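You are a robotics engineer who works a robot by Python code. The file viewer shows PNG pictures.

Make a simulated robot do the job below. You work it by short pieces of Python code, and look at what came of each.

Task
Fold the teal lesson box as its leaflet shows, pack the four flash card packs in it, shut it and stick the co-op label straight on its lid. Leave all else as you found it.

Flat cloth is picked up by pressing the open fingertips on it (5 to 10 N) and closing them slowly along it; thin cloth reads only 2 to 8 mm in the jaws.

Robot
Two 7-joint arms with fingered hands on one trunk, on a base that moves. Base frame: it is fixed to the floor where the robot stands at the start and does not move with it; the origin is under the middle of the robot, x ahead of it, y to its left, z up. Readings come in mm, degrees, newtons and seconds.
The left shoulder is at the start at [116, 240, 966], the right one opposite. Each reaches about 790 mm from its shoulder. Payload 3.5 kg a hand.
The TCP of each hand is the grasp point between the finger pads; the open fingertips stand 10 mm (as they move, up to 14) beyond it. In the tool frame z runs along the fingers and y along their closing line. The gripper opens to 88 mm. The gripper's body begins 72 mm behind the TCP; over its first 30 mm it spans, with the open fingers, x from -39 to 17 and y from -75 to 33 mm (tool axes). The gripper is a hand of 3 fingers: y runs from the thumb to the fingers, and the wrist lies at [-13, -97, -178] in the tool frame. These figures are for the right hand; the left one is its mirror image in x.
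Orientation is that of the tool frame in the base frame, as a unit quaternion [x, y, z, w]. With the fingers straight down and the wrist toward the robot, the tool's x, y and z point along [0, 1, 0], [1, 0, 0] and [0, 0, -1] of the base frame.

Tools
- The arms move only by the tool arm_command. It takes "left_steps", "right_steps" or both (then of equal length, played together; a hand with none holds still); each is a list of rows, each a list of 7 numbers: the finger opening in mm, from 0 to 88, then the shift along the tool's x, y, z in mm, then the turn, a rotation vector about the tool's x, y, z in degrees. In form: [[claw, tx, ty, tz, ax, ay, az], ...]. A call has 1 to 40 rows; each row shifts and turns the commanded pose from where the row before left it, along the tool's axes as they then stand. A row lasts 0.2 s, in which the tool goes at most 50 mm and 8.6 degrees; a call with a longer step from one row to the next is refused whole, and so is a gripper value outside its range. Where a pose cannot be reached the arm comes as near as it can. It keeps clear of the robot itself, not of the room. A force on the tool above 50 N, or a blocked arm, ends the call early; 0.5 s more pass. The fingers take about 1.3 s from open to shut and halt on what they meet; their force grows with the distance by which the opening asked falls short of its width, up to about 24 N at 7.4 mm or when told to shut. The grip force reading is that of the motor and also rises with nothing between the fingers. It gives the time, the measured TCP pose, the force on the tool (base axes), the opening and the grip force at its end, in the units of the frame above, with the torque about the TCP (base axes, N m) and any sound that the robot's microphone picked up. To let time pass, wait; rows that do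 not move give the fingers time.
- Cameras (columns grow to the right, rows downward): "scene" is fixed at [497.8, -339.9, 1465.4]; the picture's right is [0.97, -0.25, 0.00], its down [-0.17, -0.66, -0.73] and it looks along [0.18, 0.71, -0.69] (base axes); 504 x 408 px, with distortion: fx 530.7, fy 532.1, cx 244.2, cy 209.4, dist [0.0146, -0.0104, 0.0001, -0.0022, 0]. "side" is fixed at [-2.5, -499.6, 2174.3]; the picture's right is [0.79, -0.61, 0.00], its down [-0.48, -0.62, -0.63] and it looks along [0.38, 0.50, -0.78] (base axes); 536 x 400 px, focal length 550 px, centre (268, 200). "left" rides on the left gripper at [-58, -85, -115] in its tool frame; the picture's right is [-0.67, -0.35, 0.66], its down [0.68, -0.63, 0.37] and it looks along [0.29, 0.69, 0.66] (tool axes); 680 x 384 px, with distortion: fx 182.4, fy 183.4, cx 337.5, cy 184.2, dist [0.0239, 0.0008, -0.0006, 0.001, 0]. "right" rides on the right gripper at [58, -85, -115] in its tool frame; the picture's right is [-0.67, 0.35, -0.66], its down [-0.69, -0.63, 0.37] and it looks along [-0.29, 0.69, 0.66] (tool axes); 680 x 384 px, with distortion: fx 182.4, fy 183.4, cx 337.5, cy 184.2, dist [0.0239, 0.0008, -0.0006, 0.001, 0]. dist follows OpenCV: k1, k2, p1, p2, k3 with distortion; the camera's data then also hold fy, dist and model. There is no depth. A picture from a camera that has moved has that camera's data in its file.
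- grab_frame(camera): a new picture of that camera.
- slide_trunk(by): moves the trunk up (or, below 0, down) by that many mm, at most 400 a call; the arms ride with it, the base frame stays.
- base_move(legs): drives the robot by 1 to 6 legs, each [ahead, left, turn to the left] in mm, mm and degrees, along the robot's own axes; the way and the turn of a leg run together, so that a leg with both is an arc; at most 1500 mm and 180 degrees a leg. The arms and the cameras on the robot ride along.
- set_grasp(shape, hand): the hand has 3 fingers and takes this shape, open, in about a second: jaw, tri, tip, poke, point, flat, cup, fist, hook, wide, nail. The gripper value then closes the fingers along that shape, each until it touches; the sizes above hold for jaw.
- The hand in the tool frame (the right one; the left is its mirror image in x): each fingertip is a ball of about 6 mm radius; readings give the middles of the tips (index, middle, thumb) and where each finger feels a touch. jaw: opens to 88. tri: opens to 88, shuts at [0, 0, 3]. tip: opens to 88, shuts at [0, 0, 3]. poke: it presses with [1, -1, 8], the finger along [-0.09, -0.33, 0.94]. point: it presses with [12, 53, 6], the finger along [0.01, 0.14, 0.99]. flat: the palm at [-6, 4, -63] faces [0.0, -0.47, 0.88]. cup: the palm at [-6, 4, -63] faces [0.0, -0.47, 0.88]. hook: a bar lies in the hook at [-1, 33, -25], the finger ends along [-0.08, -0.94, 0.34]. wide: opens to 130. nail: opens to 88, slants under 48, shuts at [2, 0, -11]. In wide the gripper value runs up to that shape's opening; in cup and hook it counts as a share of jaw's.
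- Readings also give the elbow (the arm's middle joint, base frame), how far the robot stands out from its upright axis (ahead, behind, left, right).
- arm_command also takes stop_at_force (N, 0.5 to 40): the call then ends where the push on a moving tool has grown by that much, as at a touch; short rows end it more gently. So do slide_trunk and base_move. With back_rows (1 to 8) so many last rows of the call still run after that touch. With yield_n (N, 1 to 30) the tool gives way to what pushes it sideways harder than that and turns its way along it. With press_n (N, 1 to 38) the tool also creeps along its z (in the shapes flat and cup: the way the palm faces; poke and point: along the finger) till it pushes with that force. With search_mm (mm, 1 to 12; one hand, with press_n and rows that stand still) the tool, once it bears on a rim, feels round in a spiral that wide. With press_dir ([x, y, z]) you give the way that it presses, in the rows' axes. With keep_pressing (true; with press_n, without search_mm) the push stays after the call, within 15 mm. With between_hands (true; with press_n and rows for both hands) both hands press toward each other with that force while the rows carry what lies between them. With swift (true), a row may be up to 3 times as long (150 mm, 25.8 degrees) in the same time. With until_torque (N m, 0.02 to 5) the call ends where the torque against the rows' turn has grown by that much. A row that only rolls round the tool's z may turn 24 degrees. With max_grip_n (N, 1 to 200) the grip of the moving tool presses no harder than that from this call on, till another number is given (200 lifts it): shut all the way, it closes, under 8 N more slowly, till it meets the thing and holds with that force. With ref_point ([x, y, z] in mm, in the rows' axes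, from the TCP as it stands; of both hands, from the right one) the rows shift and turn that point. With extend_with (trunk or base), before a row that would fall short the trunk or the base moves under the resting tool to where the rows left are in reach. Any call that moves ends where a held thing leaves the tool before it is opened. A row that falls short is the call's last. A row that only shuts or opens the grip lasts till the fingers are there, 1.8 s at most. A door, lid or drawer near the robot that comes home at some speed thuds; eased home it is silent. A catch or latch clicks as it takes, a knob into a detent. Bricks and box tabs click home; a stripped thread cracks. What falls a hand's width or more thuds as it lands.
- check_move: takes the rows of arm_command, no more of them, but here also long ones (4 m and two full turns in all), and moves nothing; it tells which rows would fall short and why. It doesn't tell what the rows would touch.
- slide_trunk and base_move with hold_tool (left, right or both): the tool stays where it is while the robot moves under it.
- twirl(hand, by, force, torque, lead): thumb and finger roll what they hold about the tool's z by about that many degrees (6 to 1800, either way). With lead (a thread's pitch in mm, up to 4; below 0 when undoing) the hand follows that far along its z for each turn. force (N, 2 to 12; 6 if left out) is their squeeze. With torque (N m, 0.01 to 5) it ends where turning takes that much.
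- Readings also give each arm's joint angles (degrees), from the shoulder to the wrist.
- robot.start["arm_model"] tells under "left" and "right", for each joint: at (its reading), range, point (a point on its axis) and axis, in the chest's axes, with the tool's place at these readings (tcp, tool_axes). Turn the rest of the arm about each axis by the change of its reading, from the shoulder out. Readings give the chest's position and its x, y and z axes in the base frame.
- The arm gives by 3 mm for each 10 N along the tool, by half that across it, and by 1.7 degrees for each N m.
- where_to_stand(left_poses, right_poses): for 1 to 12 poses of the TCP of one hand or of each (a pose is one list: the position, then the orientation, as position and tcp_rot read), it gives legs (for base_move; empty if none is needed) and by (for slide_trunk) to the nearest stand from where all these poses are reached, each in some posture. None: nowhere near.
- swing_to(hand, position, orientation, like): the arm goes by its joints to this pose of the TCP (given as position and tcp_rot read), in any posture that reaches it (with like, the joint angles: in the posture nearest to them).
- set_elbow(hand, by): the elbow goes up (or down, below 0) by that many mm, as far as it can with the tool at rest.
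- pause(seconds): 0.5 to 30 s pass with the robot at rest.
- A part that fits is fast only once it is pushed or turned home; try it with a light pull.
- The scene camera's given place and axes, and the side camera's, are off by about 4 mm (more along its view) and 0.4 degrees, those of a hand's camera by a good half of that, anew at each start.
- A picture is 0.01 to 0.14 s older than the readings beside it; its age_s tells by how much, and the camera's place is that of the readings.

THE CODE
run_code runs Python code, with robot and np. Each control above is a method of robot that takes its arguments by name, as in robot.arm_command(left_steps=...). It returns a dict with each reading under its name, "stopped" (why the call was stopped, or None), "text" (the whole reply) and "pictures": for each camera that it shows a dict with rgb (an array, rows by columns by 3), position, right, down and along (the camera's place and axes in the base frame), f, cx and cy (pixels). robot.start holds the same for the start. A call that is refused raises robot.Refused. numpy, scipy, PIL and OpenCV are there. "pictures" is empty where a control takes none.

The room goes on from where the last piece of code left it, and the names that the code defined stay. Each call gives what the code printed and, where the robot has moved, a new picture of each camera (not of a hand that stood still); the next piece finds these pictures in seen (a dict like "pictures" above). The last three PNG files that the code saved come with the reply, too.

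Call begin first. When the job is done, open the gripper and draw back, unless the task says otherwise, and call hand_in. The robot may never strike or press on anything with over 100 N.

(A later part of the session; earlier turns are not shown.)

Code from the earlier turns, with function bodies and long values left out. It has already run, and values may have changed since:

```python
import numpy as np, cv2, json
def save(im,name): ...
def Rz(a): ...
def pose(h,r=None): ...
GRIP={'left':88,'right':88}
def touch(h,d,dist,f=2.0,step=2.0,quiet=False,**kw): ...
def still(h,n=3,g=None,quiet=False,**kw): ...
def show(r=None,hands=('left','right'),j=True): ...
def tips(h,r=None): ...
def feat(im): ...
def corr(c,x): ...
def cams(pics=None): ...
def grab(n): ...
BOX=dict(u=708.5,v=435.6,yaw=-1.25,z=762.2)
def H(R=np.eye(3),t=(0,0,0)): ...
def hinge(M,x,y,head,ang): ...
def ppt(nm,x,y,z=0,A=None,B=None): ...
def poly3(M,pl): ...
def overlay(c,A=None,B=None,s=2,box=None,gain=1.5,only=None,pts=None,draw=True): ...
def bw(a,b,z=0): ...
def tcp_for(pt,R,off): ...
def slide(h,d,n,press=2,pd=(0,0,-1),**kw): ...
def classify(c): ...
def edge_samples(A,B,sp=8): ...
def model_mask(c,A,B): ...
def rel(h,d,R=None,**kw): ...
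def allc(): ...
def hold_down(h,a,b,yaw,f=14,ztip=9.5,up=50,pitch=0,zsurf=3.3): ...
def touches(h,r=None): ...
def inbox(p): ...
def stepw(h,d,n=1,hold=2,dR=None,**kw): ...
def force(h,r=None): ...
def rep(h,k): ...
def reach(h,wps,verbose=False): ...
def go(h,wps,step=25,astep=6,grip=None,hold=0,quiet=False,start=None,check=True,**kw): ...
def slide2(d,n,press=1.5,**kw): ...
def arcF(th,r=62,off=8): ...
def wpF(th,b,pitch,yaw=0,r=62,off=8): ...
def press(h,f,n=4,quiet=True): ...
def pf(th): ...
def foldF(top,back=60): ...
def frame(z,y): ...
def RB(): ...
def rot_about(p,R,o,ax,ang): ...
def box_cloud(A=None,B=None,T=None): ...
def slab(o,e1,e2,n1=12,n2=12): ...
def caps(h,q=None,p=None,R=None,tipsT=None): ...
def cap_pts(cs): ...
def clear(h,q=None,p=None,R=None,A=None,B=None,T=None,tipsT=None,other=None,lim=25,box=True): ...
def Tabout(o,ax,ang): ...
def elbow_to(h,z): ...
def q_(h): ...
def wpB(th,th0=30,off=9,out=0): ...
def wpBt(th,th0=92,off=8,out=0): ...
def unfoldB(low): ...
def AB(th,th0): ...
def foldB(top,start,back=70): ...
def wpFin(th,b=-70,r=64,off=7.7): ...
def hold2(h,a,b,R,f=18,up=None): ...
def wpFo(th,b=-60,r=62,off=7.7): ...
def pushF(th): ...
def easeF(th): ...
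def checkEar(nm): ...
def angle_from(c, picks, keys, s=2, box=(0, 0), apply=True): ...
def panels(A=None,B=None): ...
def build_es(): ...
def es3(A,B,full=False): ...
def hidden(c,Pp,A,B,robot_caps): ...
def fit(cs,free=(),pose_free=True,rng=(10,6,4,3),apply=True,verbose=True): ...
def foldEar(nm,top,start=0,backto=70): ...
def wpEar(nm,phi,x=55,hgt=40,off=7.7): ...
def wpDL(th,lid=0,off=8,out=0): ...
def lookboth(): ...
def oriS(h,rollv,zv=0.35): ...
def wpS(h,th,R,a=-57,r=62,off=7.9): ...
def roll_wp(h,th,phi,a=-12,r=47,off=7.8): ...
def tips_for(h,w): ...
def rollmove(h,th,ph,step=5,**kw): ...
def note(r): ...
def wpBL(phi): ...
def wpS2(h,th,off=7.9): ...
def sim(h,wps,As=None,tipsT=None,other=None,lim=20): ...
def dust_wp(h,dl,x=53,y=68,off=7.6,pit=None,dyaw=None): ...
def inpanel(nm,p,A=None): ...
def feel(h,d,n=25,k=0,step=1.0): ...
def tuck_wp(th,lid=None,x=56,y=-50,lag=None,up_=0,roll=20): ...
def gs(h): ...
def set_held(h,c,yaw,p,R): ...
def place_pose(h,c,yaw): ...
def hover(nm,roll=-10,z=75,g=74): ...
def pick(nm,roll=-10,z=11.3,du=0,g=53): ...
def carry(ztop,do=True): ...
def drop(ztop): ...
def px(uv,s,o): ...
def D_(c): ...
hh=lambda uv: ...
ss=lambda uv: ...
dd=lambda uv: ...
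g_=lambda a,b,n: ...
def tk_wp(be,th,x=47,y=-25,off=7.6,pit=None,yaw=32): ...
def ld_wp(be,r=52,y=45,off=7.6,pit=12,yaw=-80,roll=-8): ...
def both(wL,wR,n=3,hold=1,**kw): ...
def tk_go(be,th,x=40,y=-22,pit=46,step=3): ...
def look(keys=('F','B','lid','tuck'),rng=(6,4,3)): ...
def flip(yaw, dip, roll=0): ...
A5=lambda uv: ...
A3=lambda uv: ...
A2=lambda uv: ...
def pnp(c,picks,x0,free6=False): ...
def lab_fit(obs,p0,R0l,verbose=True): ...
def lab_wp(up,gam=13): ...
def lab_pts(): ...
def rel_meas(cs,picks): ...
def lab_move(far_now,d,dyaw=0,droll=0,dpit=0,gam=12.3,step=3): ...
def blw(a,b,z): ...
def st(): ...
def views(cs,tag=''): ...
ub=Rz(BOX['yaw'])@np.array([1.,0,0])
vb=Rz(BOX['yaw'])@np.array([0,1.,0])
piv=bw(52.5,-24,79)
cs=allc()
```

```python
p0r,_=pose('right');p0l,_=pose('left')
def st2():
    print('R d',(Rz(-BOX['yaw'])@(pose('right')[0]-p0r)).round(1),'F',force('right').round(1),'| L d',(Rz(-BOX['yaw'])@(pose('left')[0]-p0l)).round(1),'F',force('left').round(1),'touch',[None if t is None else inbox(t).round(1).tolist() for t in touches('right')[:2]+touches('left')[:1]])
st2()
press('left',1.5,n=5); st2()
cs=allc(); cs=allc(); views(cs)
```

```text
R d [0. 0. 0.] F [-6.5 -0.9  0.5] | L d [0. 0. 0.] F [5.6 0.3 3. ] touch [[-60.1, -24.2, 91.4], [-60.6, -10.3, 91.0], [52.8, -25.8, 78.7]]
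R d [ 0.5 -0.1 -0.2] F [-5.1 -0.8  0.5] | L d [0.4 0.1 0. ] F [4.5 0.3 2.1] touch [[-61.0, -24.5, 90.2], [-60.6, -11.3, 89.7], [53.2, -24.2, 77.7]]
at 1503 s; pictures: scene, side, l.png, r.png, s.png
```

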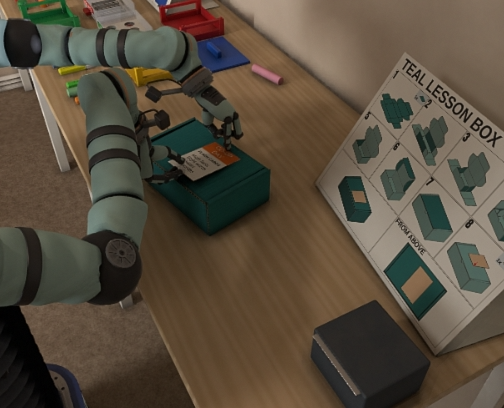

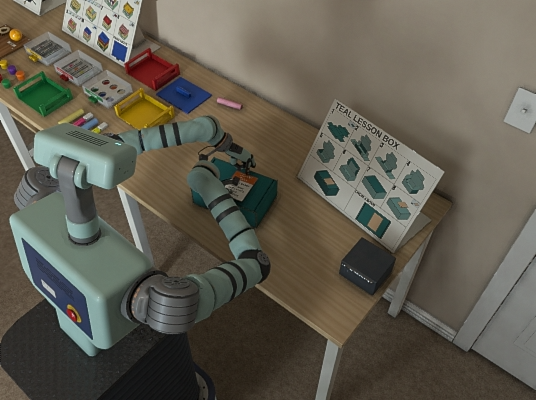

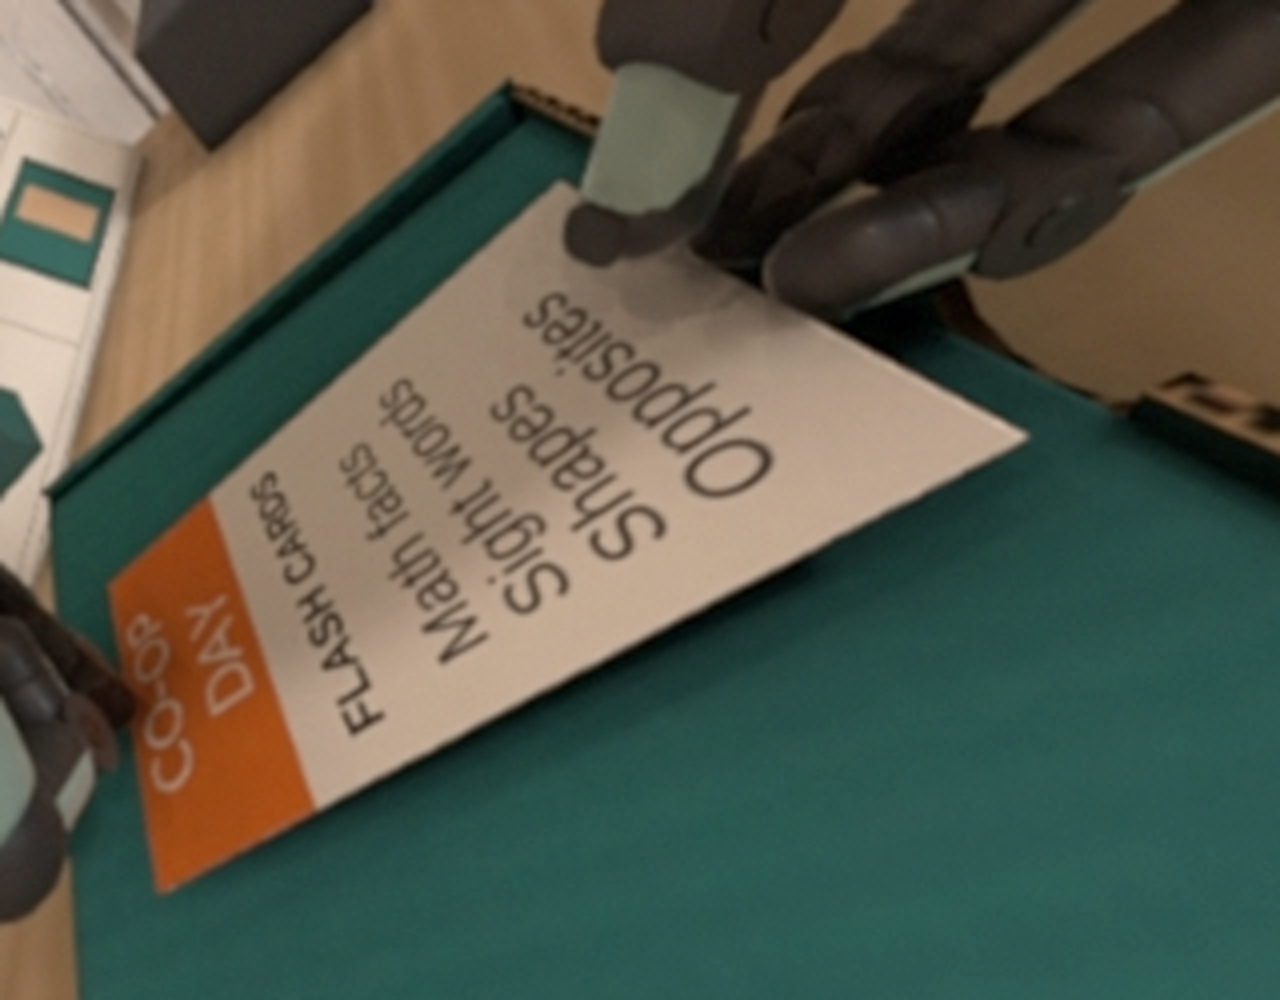

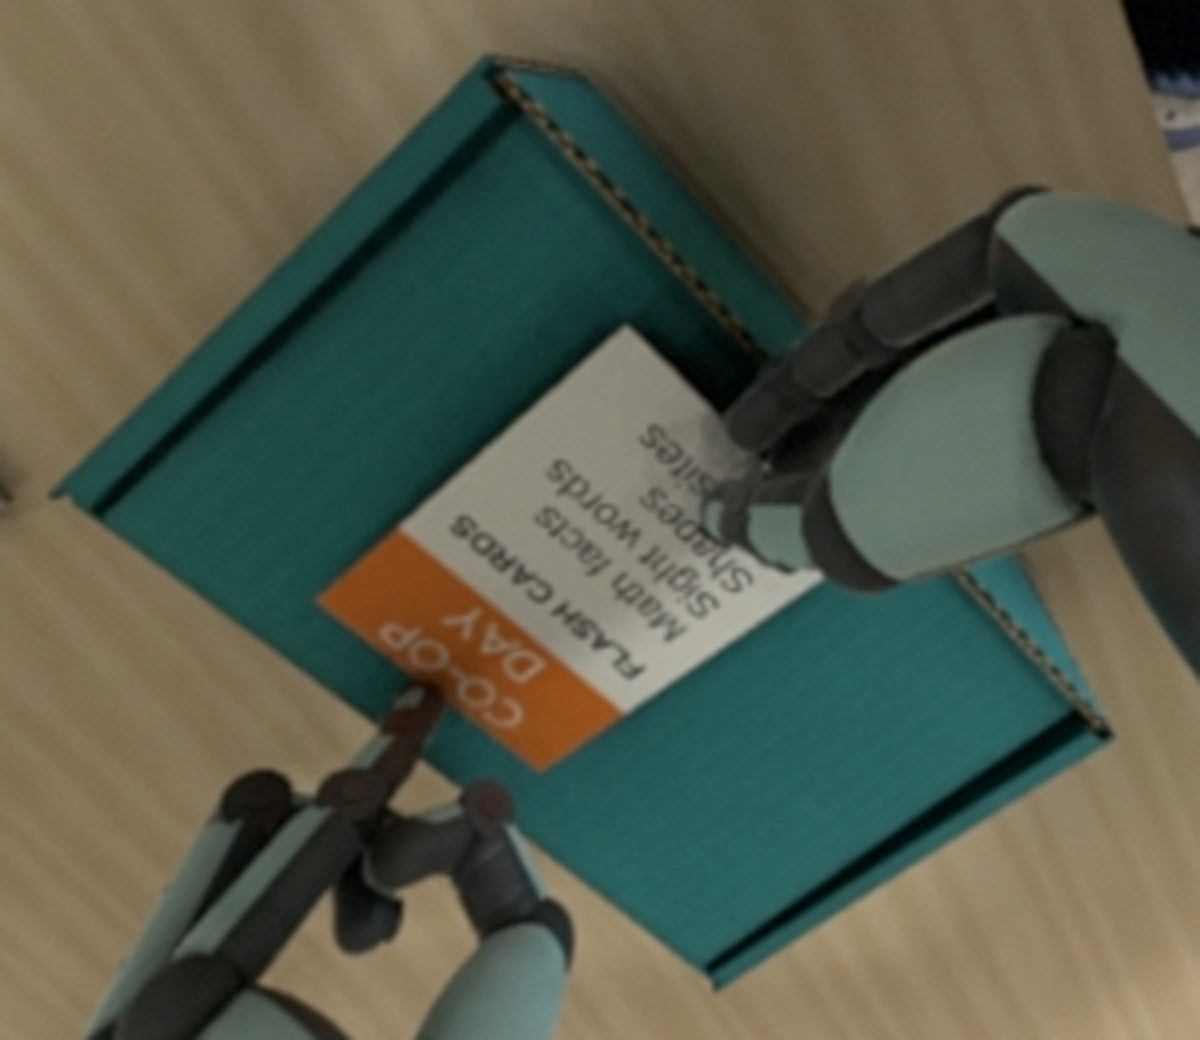

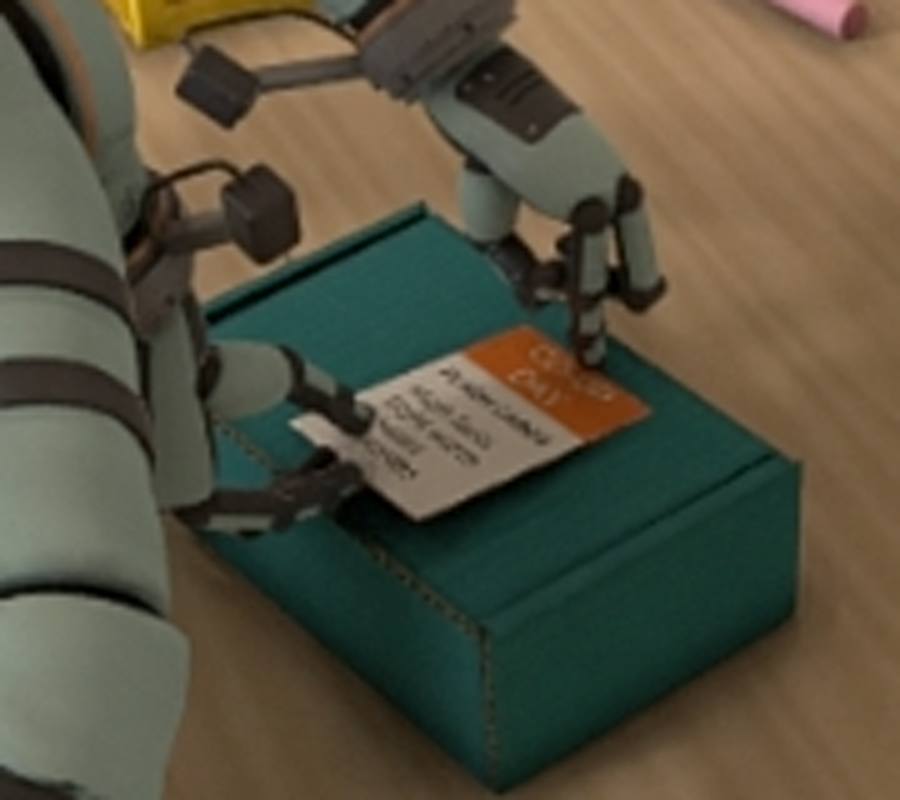

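```python
def step2(dl,dr,hold=2):
    a={}
    for k,d in (('left',dl),('right',dr)):
        p,R=pose(k);g=float(GRIP[k])
        a[k+'_steps']=[[g]+[float(x) for x in R.T@np.array(d,float)]+[0,0,0]]+[[g,0,0,0,0,0,0]]*hold
    return note(robot.arm_command(**a))
for i in range(3):
    fz=force('left')[2]
    dz=float(np.clip((fz-1.2)*0.25,-0.2,0.25))
    step2(ub*1+[0,0,dz],ub*1); st2()
cs=allc(); cs=allc(); views(cs)
```

```text
R d [ 1.3 -0.2 -0.2] F [-3.7 -0.4  0.2] | L d [0.4 0.7 1. ] F [3.5 0.4 1.4] touch [[-60.1, -23.8, 91.6], [-60.1, -11.2, 90.7], [52.8, -23.2, 78.7]]
R d [ 1.5 -0.1  0. ] F [-4.2 -1.1  0.7] | L d [3.2 0.1 2.1] F [3.8 0.7 0.3] touch [None, [-60.1, -10.3, 91.0], [55.6, -23.6, 81.0]]
R d [ 1.9 -0.5 -0.2] F [-3.2 -0.4  0.7] | L d [2.9 1.8 1.2] F [ 3.1 -0.   1.4] touch [None, [-58.5, -10.7, 90.2], [55.0, -22.3, 79.4]]
at 1506 s; pictures: scene, side, l.png, r.png, s.png
```

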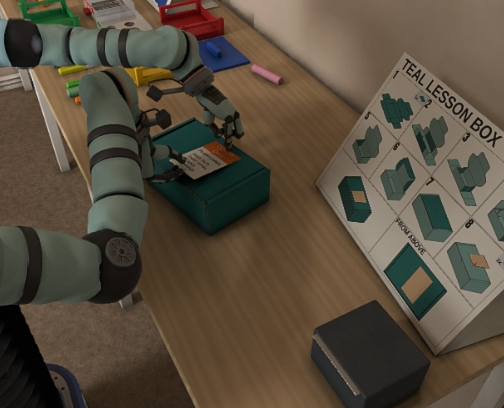

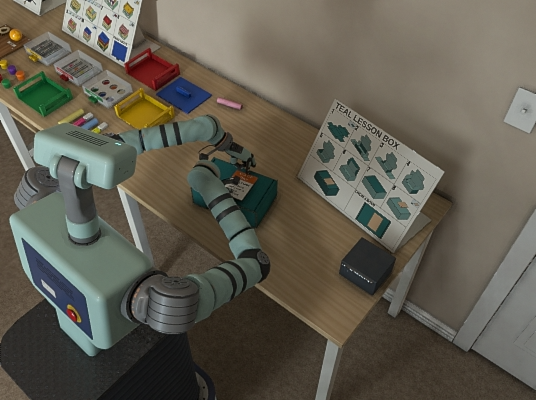

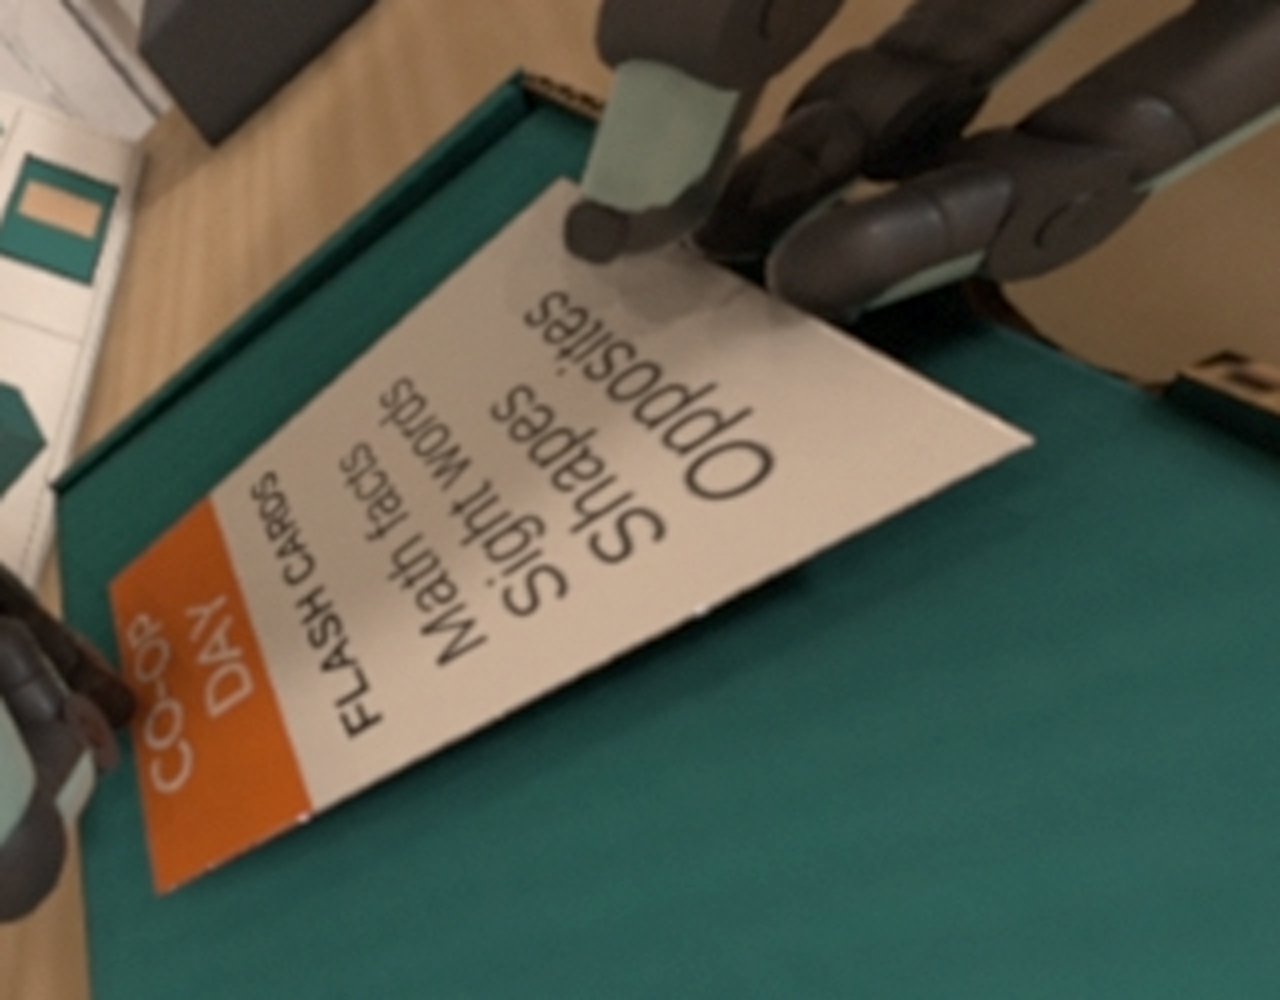

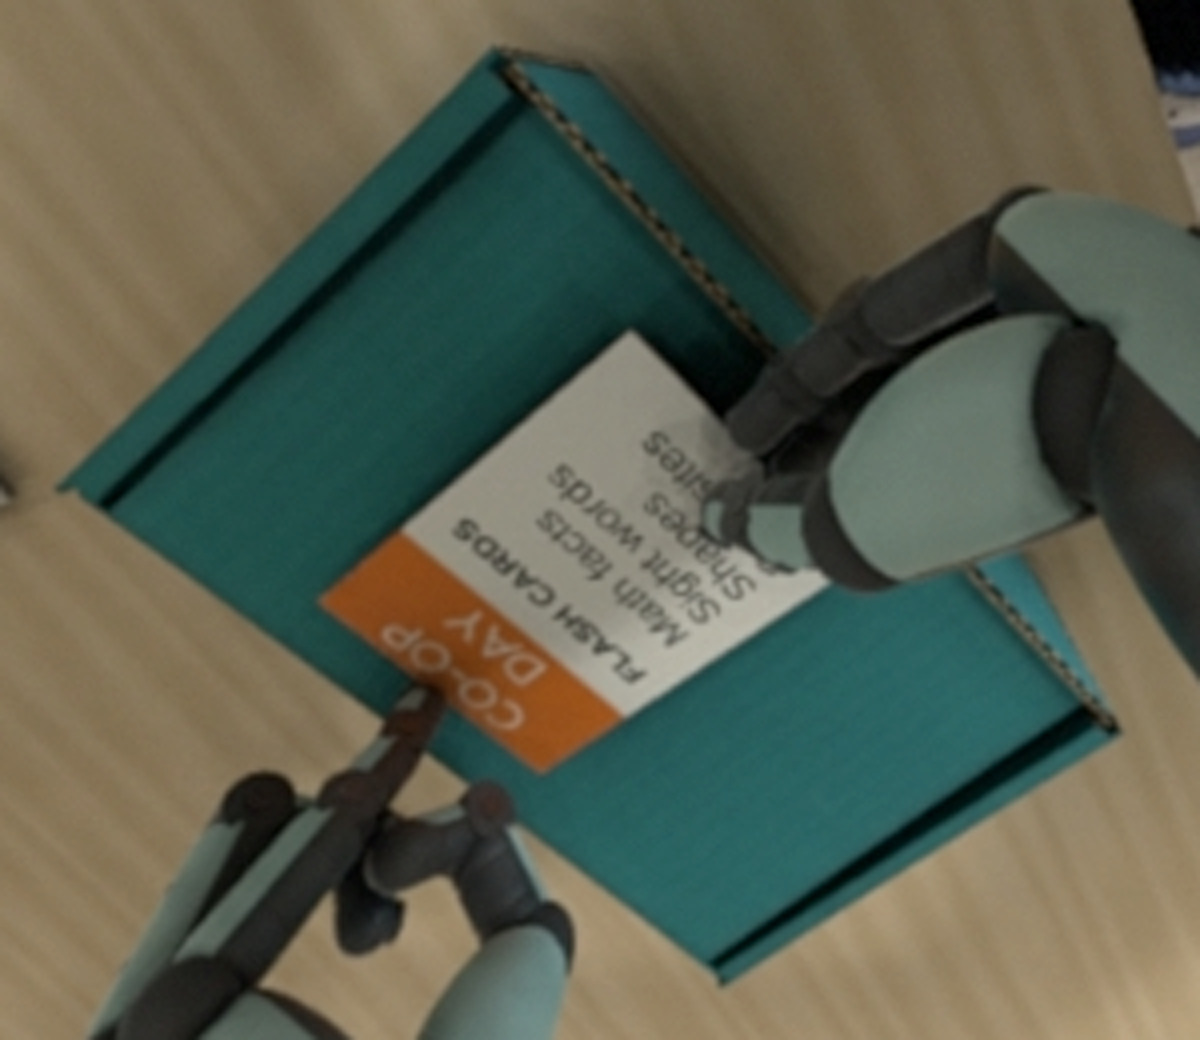

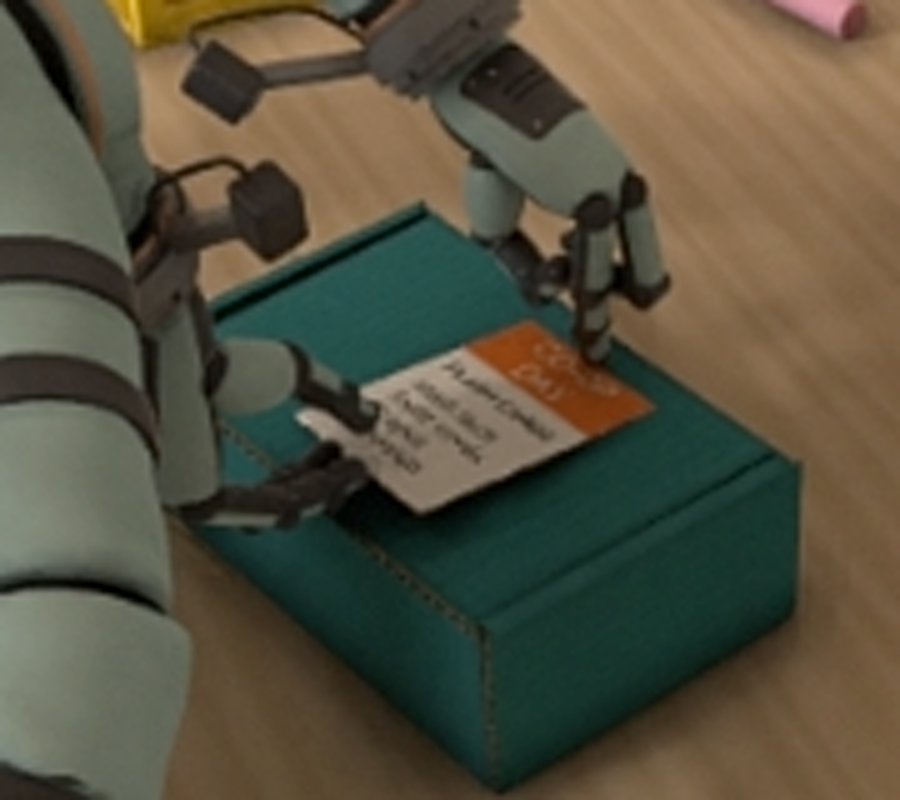

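```python
for i in range(3):
    fz=force('left')[2]
    dz=float(np.clip((fz-1.2)*0.15,-0.15,0.15))
    step2(ub*1+[0,0,dz],ub*1.05); st2()
cs=allc(); cs=allc(); views(cs)
```

```text
R d [ 3.1 -0.8 -0.5] F [-4.2 -0.5  0.3] | L d [4.1 0.6 2.4] F [3.  0.6 2.1] touch [None, [-58.5, -11.4, 89.8], [56.6, -23.6, 80.1]]
R d [ 4.7 -1.2 -1.1] F [-3.6 -0.6  0.5] | L d [5.1 1.4 1.9] F [3.4 0.7 0. ] touch [[-57.3, -24.7, 90.2], [-56.1, -12.0, 90.5], [57.9, -23.4, 80.3]]
R d [ 6.1 -0.7 -1.3] F [-4.9 -1.   0.5] | L d [5.5 0.4 1.5] F [4.4 0.5 1.2] touch [[-55.5, -25.3, 89.0], [-55.3, -11.3, 89.1], [57.7, -24.6, 80.1]]
at 1509 s; pictures: scene, right, left, side, l.png, r.png, s.png
```

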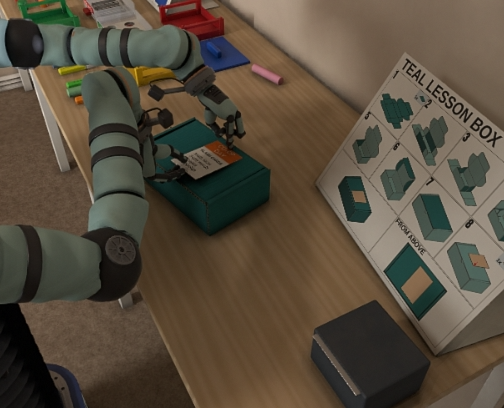

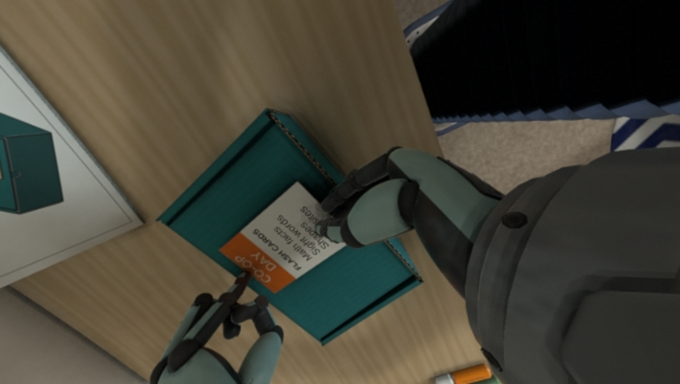

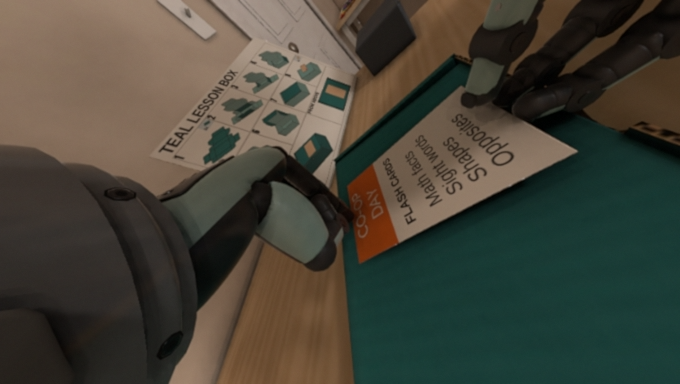

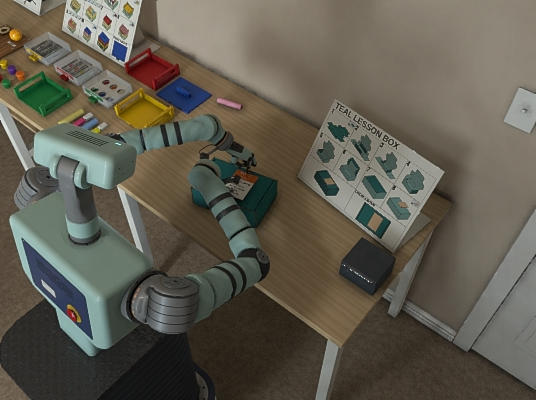

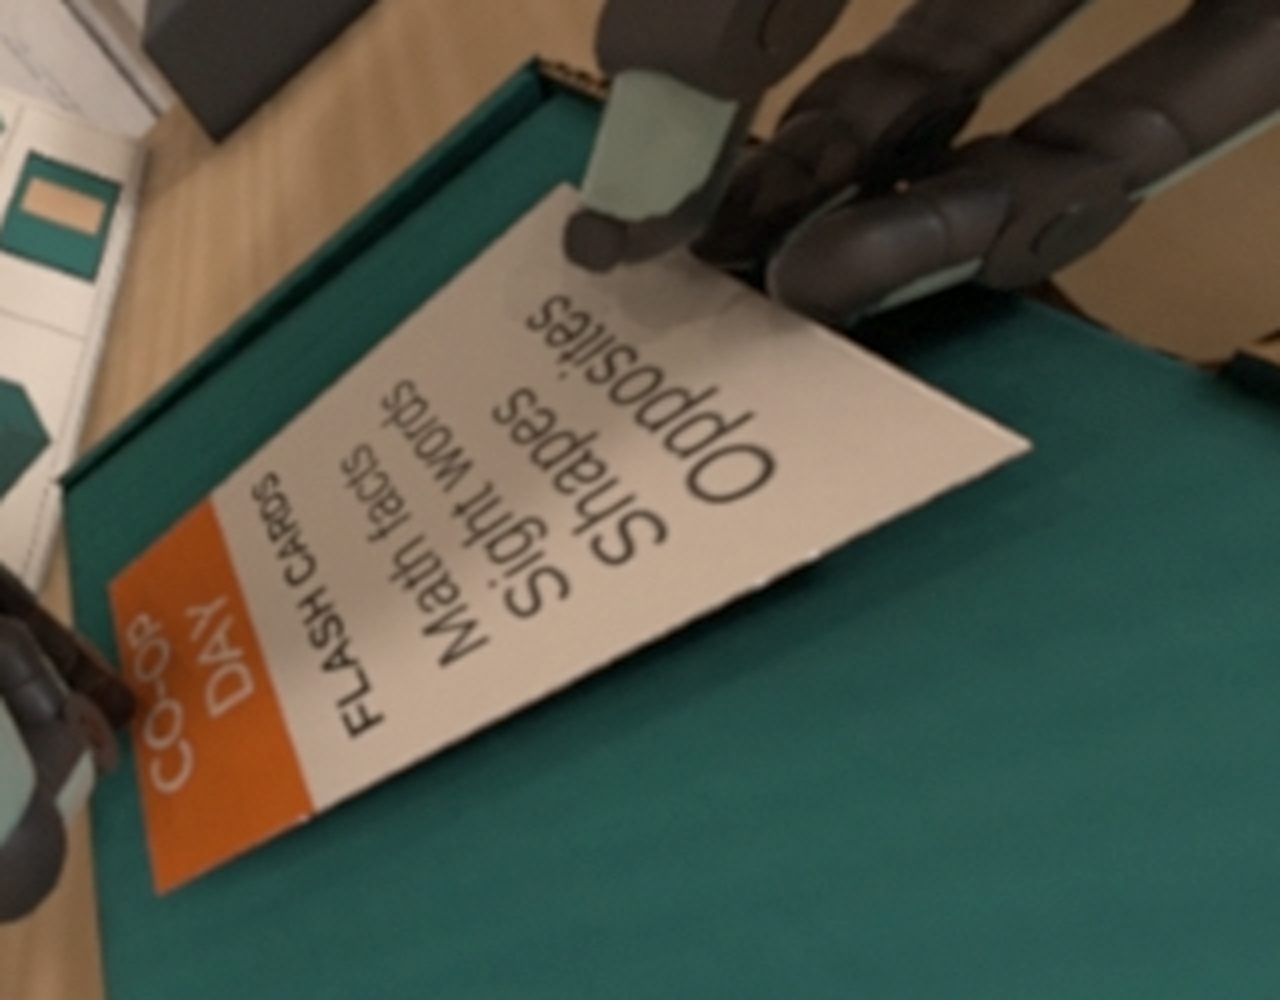

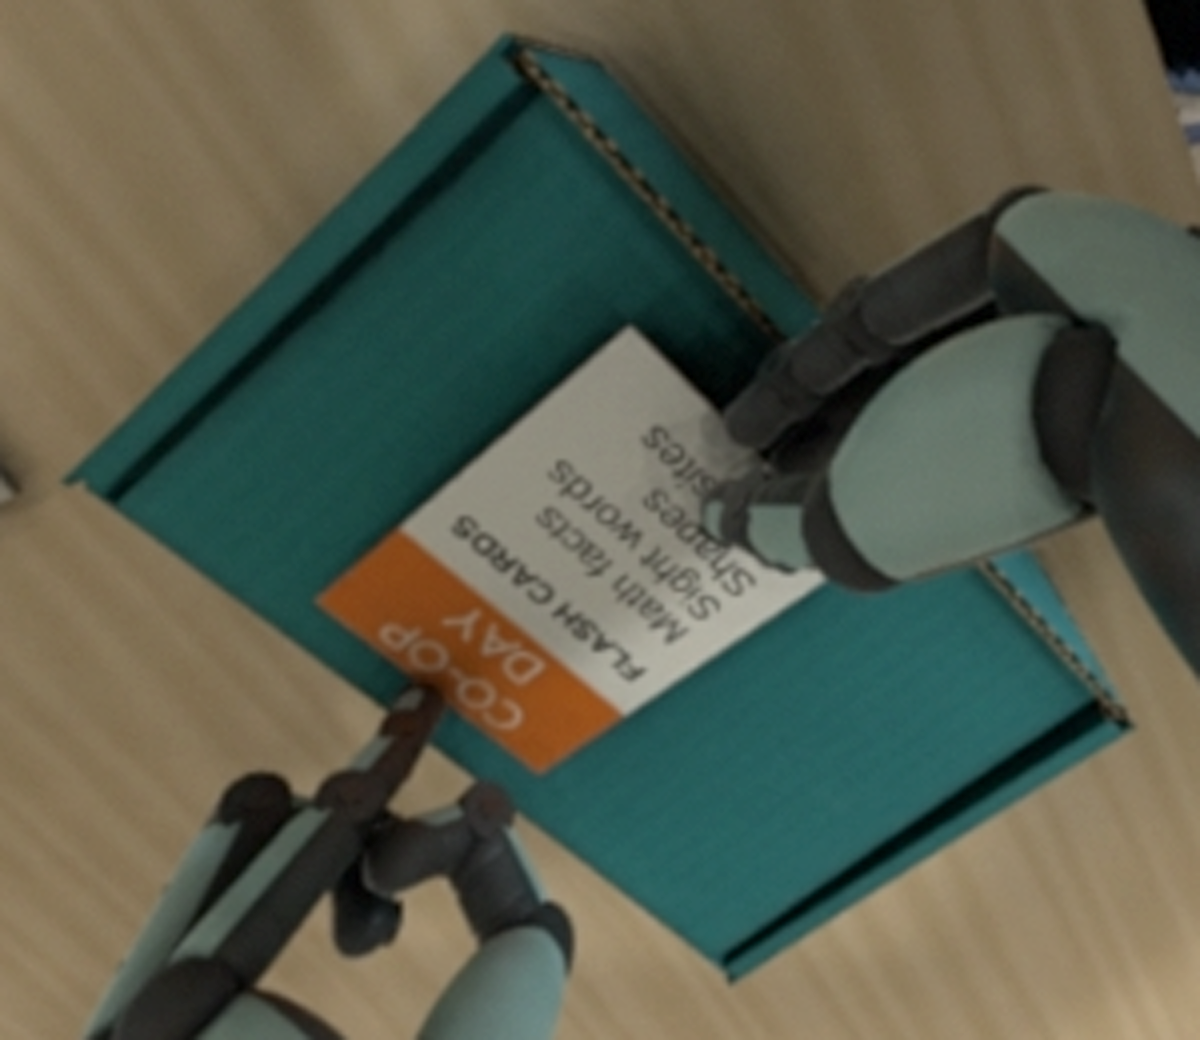

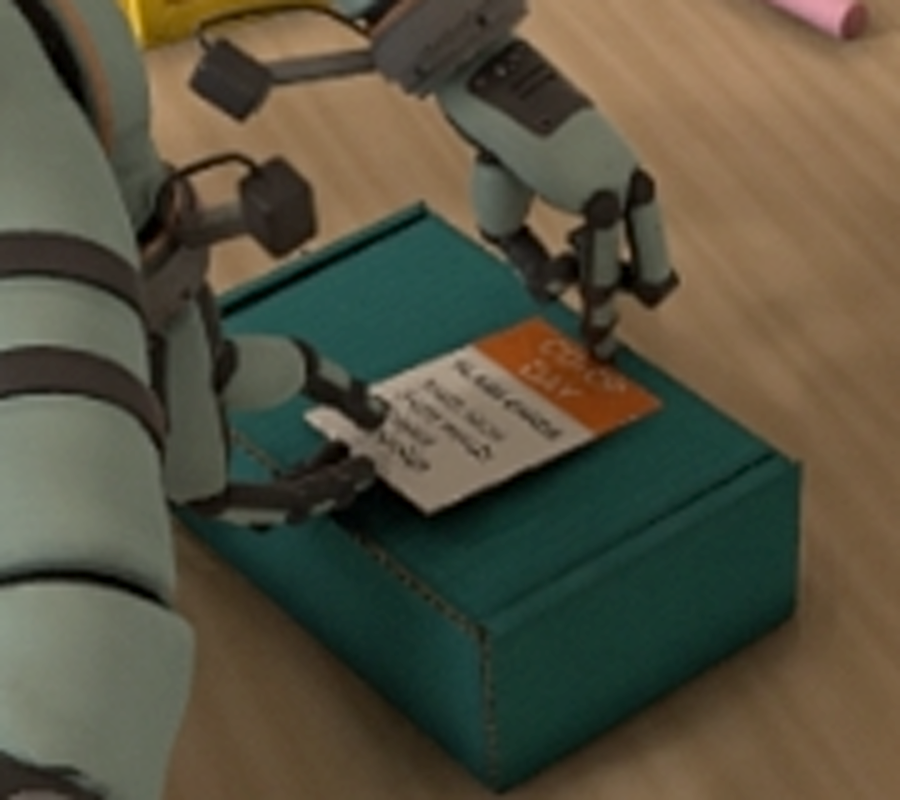

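```python
rel_meas(cs,{0:(4,(320,40),{'NL':(1033,444),'NR':(563,183),'FL':(159,894),'FR':(108,586),'oL':(315,811),'oR':(211,497)}),
 1:(4,(140,100),{'NR':(629,325),'FR':(316,602),'FL':(541,774),'oR':(399,528),'oL':(622,717)}),
 2:(5,(110,77),{'NL':(303,413),'NR':(429,514),'FL':(539,318),'FR':(663,405),'oL':(474,344),'oR':(595,437)})})
```

```text
fit u 705.1(0.4) v 331.2(0.7) yaw 14.5(0.3) n [38] med 0.31
  cam 0 far [ 57.5 -20.4  78.9] near [-57.1 -21.1  89. ] ypr [ 0.4  5.1 -0.6] maxres 0.5
fit u 701.9(0.2) v 328.8(0.3) yaw 14.4(0.2) n [96] med 0.35
  cam 1 far [ 58.4 -19.4  78.2] near [-56.  -20.9  89.8] ypr [0.8 5.8 0.5] maxres 0.6
fit u 704.6(0.5) v 329.4(0.7) yaw 14.7(0.3) n [149] med 0.57
  cam 2 far [ 62.6 -12.2  73.4] near [-51.9 -12.3  83.7] ypr [0.1 5.1 1.2] maxres 0.4
at 1509 s; pictures: none, as the robot has not moved
```

```python
stepw('right',vb*0.9+[0,0,-1.0],1,2,dR=[0,0,-0.45]); st2()
stepw('right',-ub*0.5+[0,0,-1.0],1,2); st2()
for i in range(4):
    stepw('right',-ub*0.7,1,2); st2()
cs=allc(); cs=allc(); views(cs)
```

```text
R d [ 6.6  0.4 -1.7] F [-5.2 -0.8  0.7] | L d [5.6 0.1 1.5] F [4.8 0.7 1.6] touch [[-54.1, -24.4, 90.0], [-54.6, -8.9, 90.7], [58.1, -23.7, 79.3]]
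R d [ 4.6  1.8 -2.1] F [-3.9  0.   1.2] | L d [5.4 0.2 1.5] F [3.7 0.6 1.2] touch [[-57.7, -23.0, 89.0], [-57.1, -10.3, 89.5], [56.8, -23.9, 79.3]]
R d [ 4.6 -0.5 -1.5] F [-3.4 -0.1  1.6] | L d [5.4 0.  1.5] F [3.4 0.8 1.7] touch [None, [-56.3, -11.2, 89.9], [57.1, -24.1, 79.6]]
R d [ 4.6 -0.6 -1.6] F [-1.6 -0.4  2.4] | L d [5.9 0.4 1.1] F [2.8 0.5 1.6] touch [[-56.9, -24.9, 90.0], [-75.8, -11.6, 78.7], [57.9, -23.3, 79.0]]
R d [ 3.4  0.4 -2.1] F [-1.2  0.7  2.8] | L d [5.6 0.5 1.1] F [ 1.9 -0.1  2. ] touch [None, [-75.5, -11.2, 77.1], [58.1, -24.5, 79.2]]
R d [ 3.4  0.5 -2.1] F [ 0.5 -0.5  3.2] | L d [5.5 0.4 1.1] F [0.6 0.4 2.1] touch [None, [-75.7, -10.5, 77.1], [57.7, -22.4, 79.6]]
at 1514 s; pictures: scene, side, l.png, r.png, s.png
```

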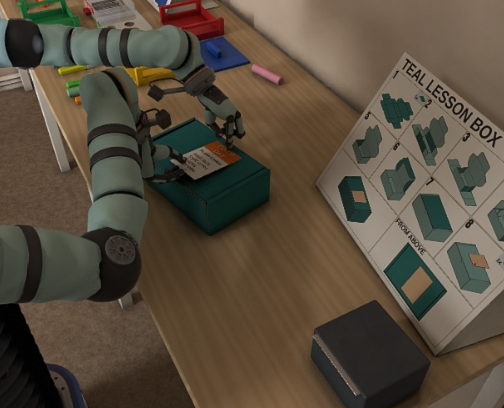

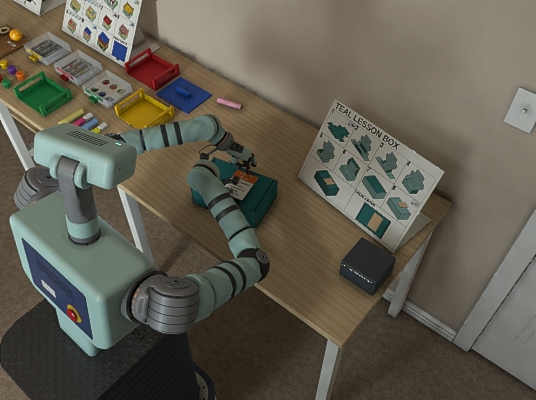

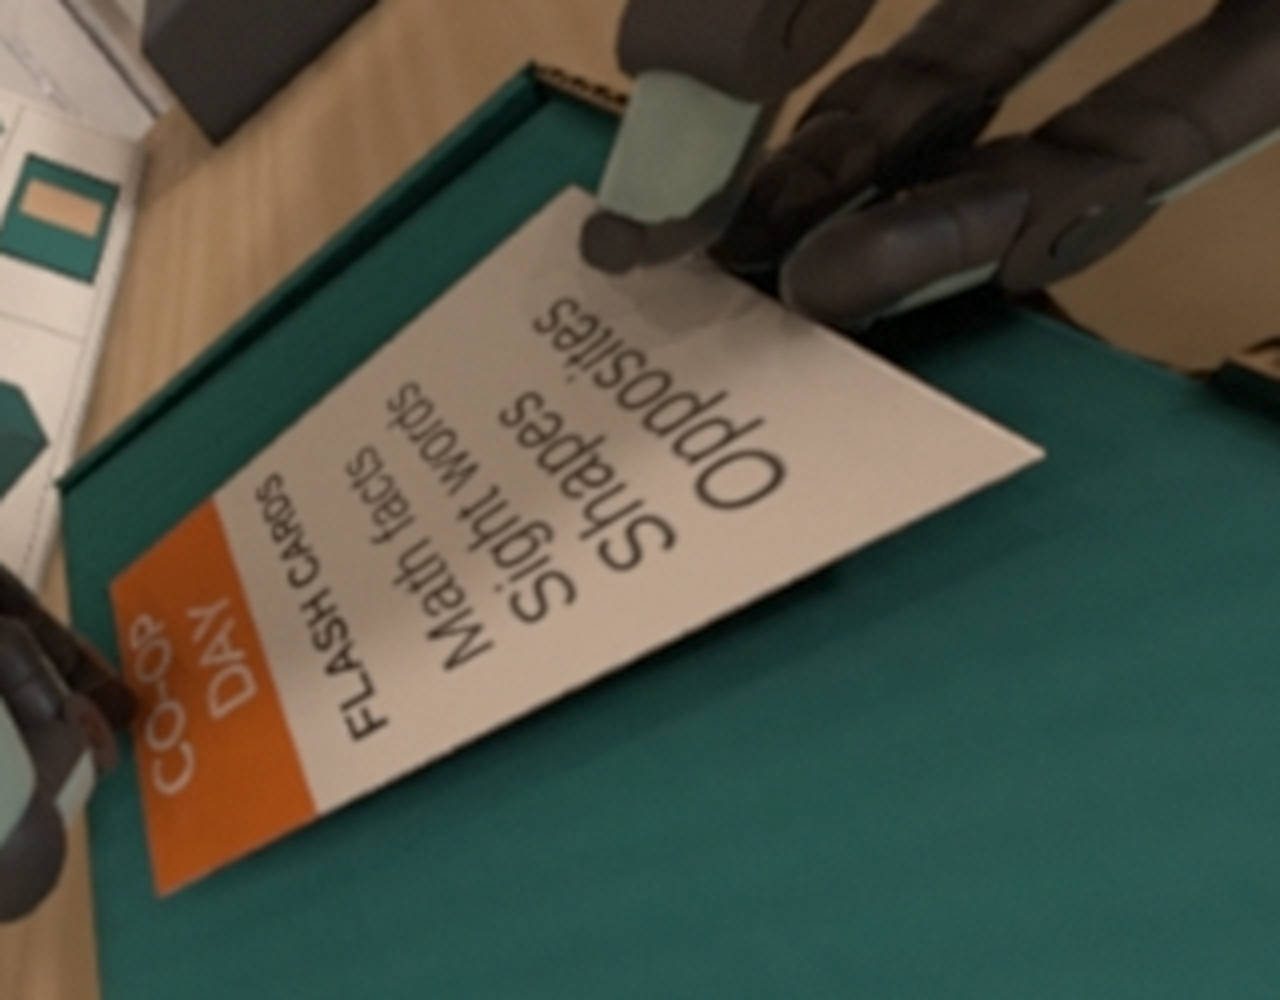

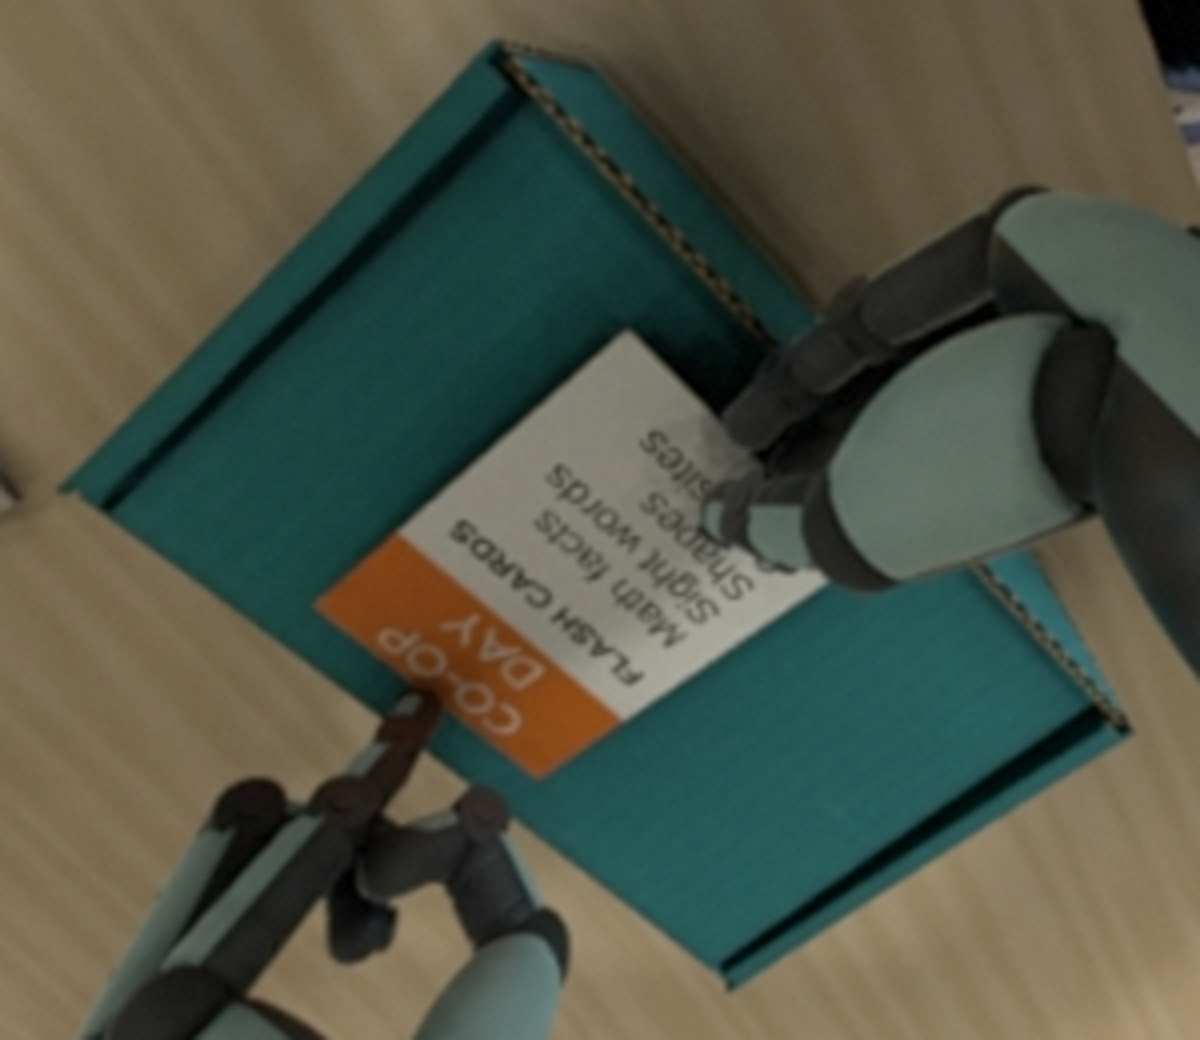

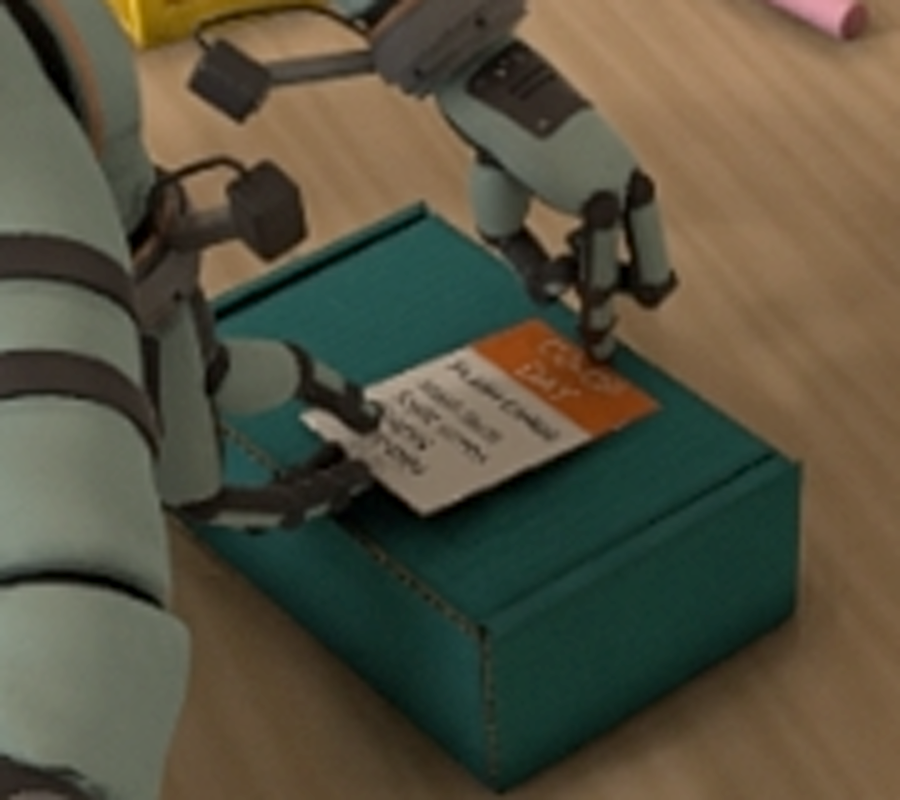

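```python
stepw('right',ub*0.3+[0,0,1.5],1,2); st2()
stepw('right',np.array([0,0,1.0]),1,2); st2()
stepw('left',ub*0.7+[0,0,0.7],1,2); st2()
stepw('left',ub*0.7+[0,0,0.7],1,2); st2()
stepw('left',ub*1.0+[0,0,2],1,2); st2()
cs=allc(); cs=allc(); views(cs)
```

```text
R d [ 2.9  0.8 -0.6] F [0.6 0.4 1.2] | L d [5.5 0.6 1.1] F [ 0.4 -0.2  2.2] touch [None, [-77.0, -10.6, 78.2], [58.1, -23.8, 79.1]]
R d [4.7 0.8 0.3] F [-0.1  0.2  0.3] | L d [5.5 0.6 1.1] F [0.2 0.1 2.3] touch [None, None, [58.3, -23.4, 78.6]]
R d [4.9 0.8 0.4] F [ 0.1 -0.2 -0.2] | L d [6.3 1.  1.7] F [-0.2  0.2  0.3] touch [None, None, [57.7, -21.5, 78.9]]
R d [4.9 0.8 0.4] F [ 0.3  0.5 -0.1] | L d [6.3 1.  2.2] F [ 0.1 -0.   0.6] touch [None, None, [56.3, -19.8, 79.1]]
R d [4.9 0.8 0.3] F [0.1 0.1 0.1] | L d [8.7 0.8 4.3] F [ 0.  -0.   0.2] touch [None, None, None]
at 1519 s; pictures: scene, left, side, l.png, r.png, s.png
```

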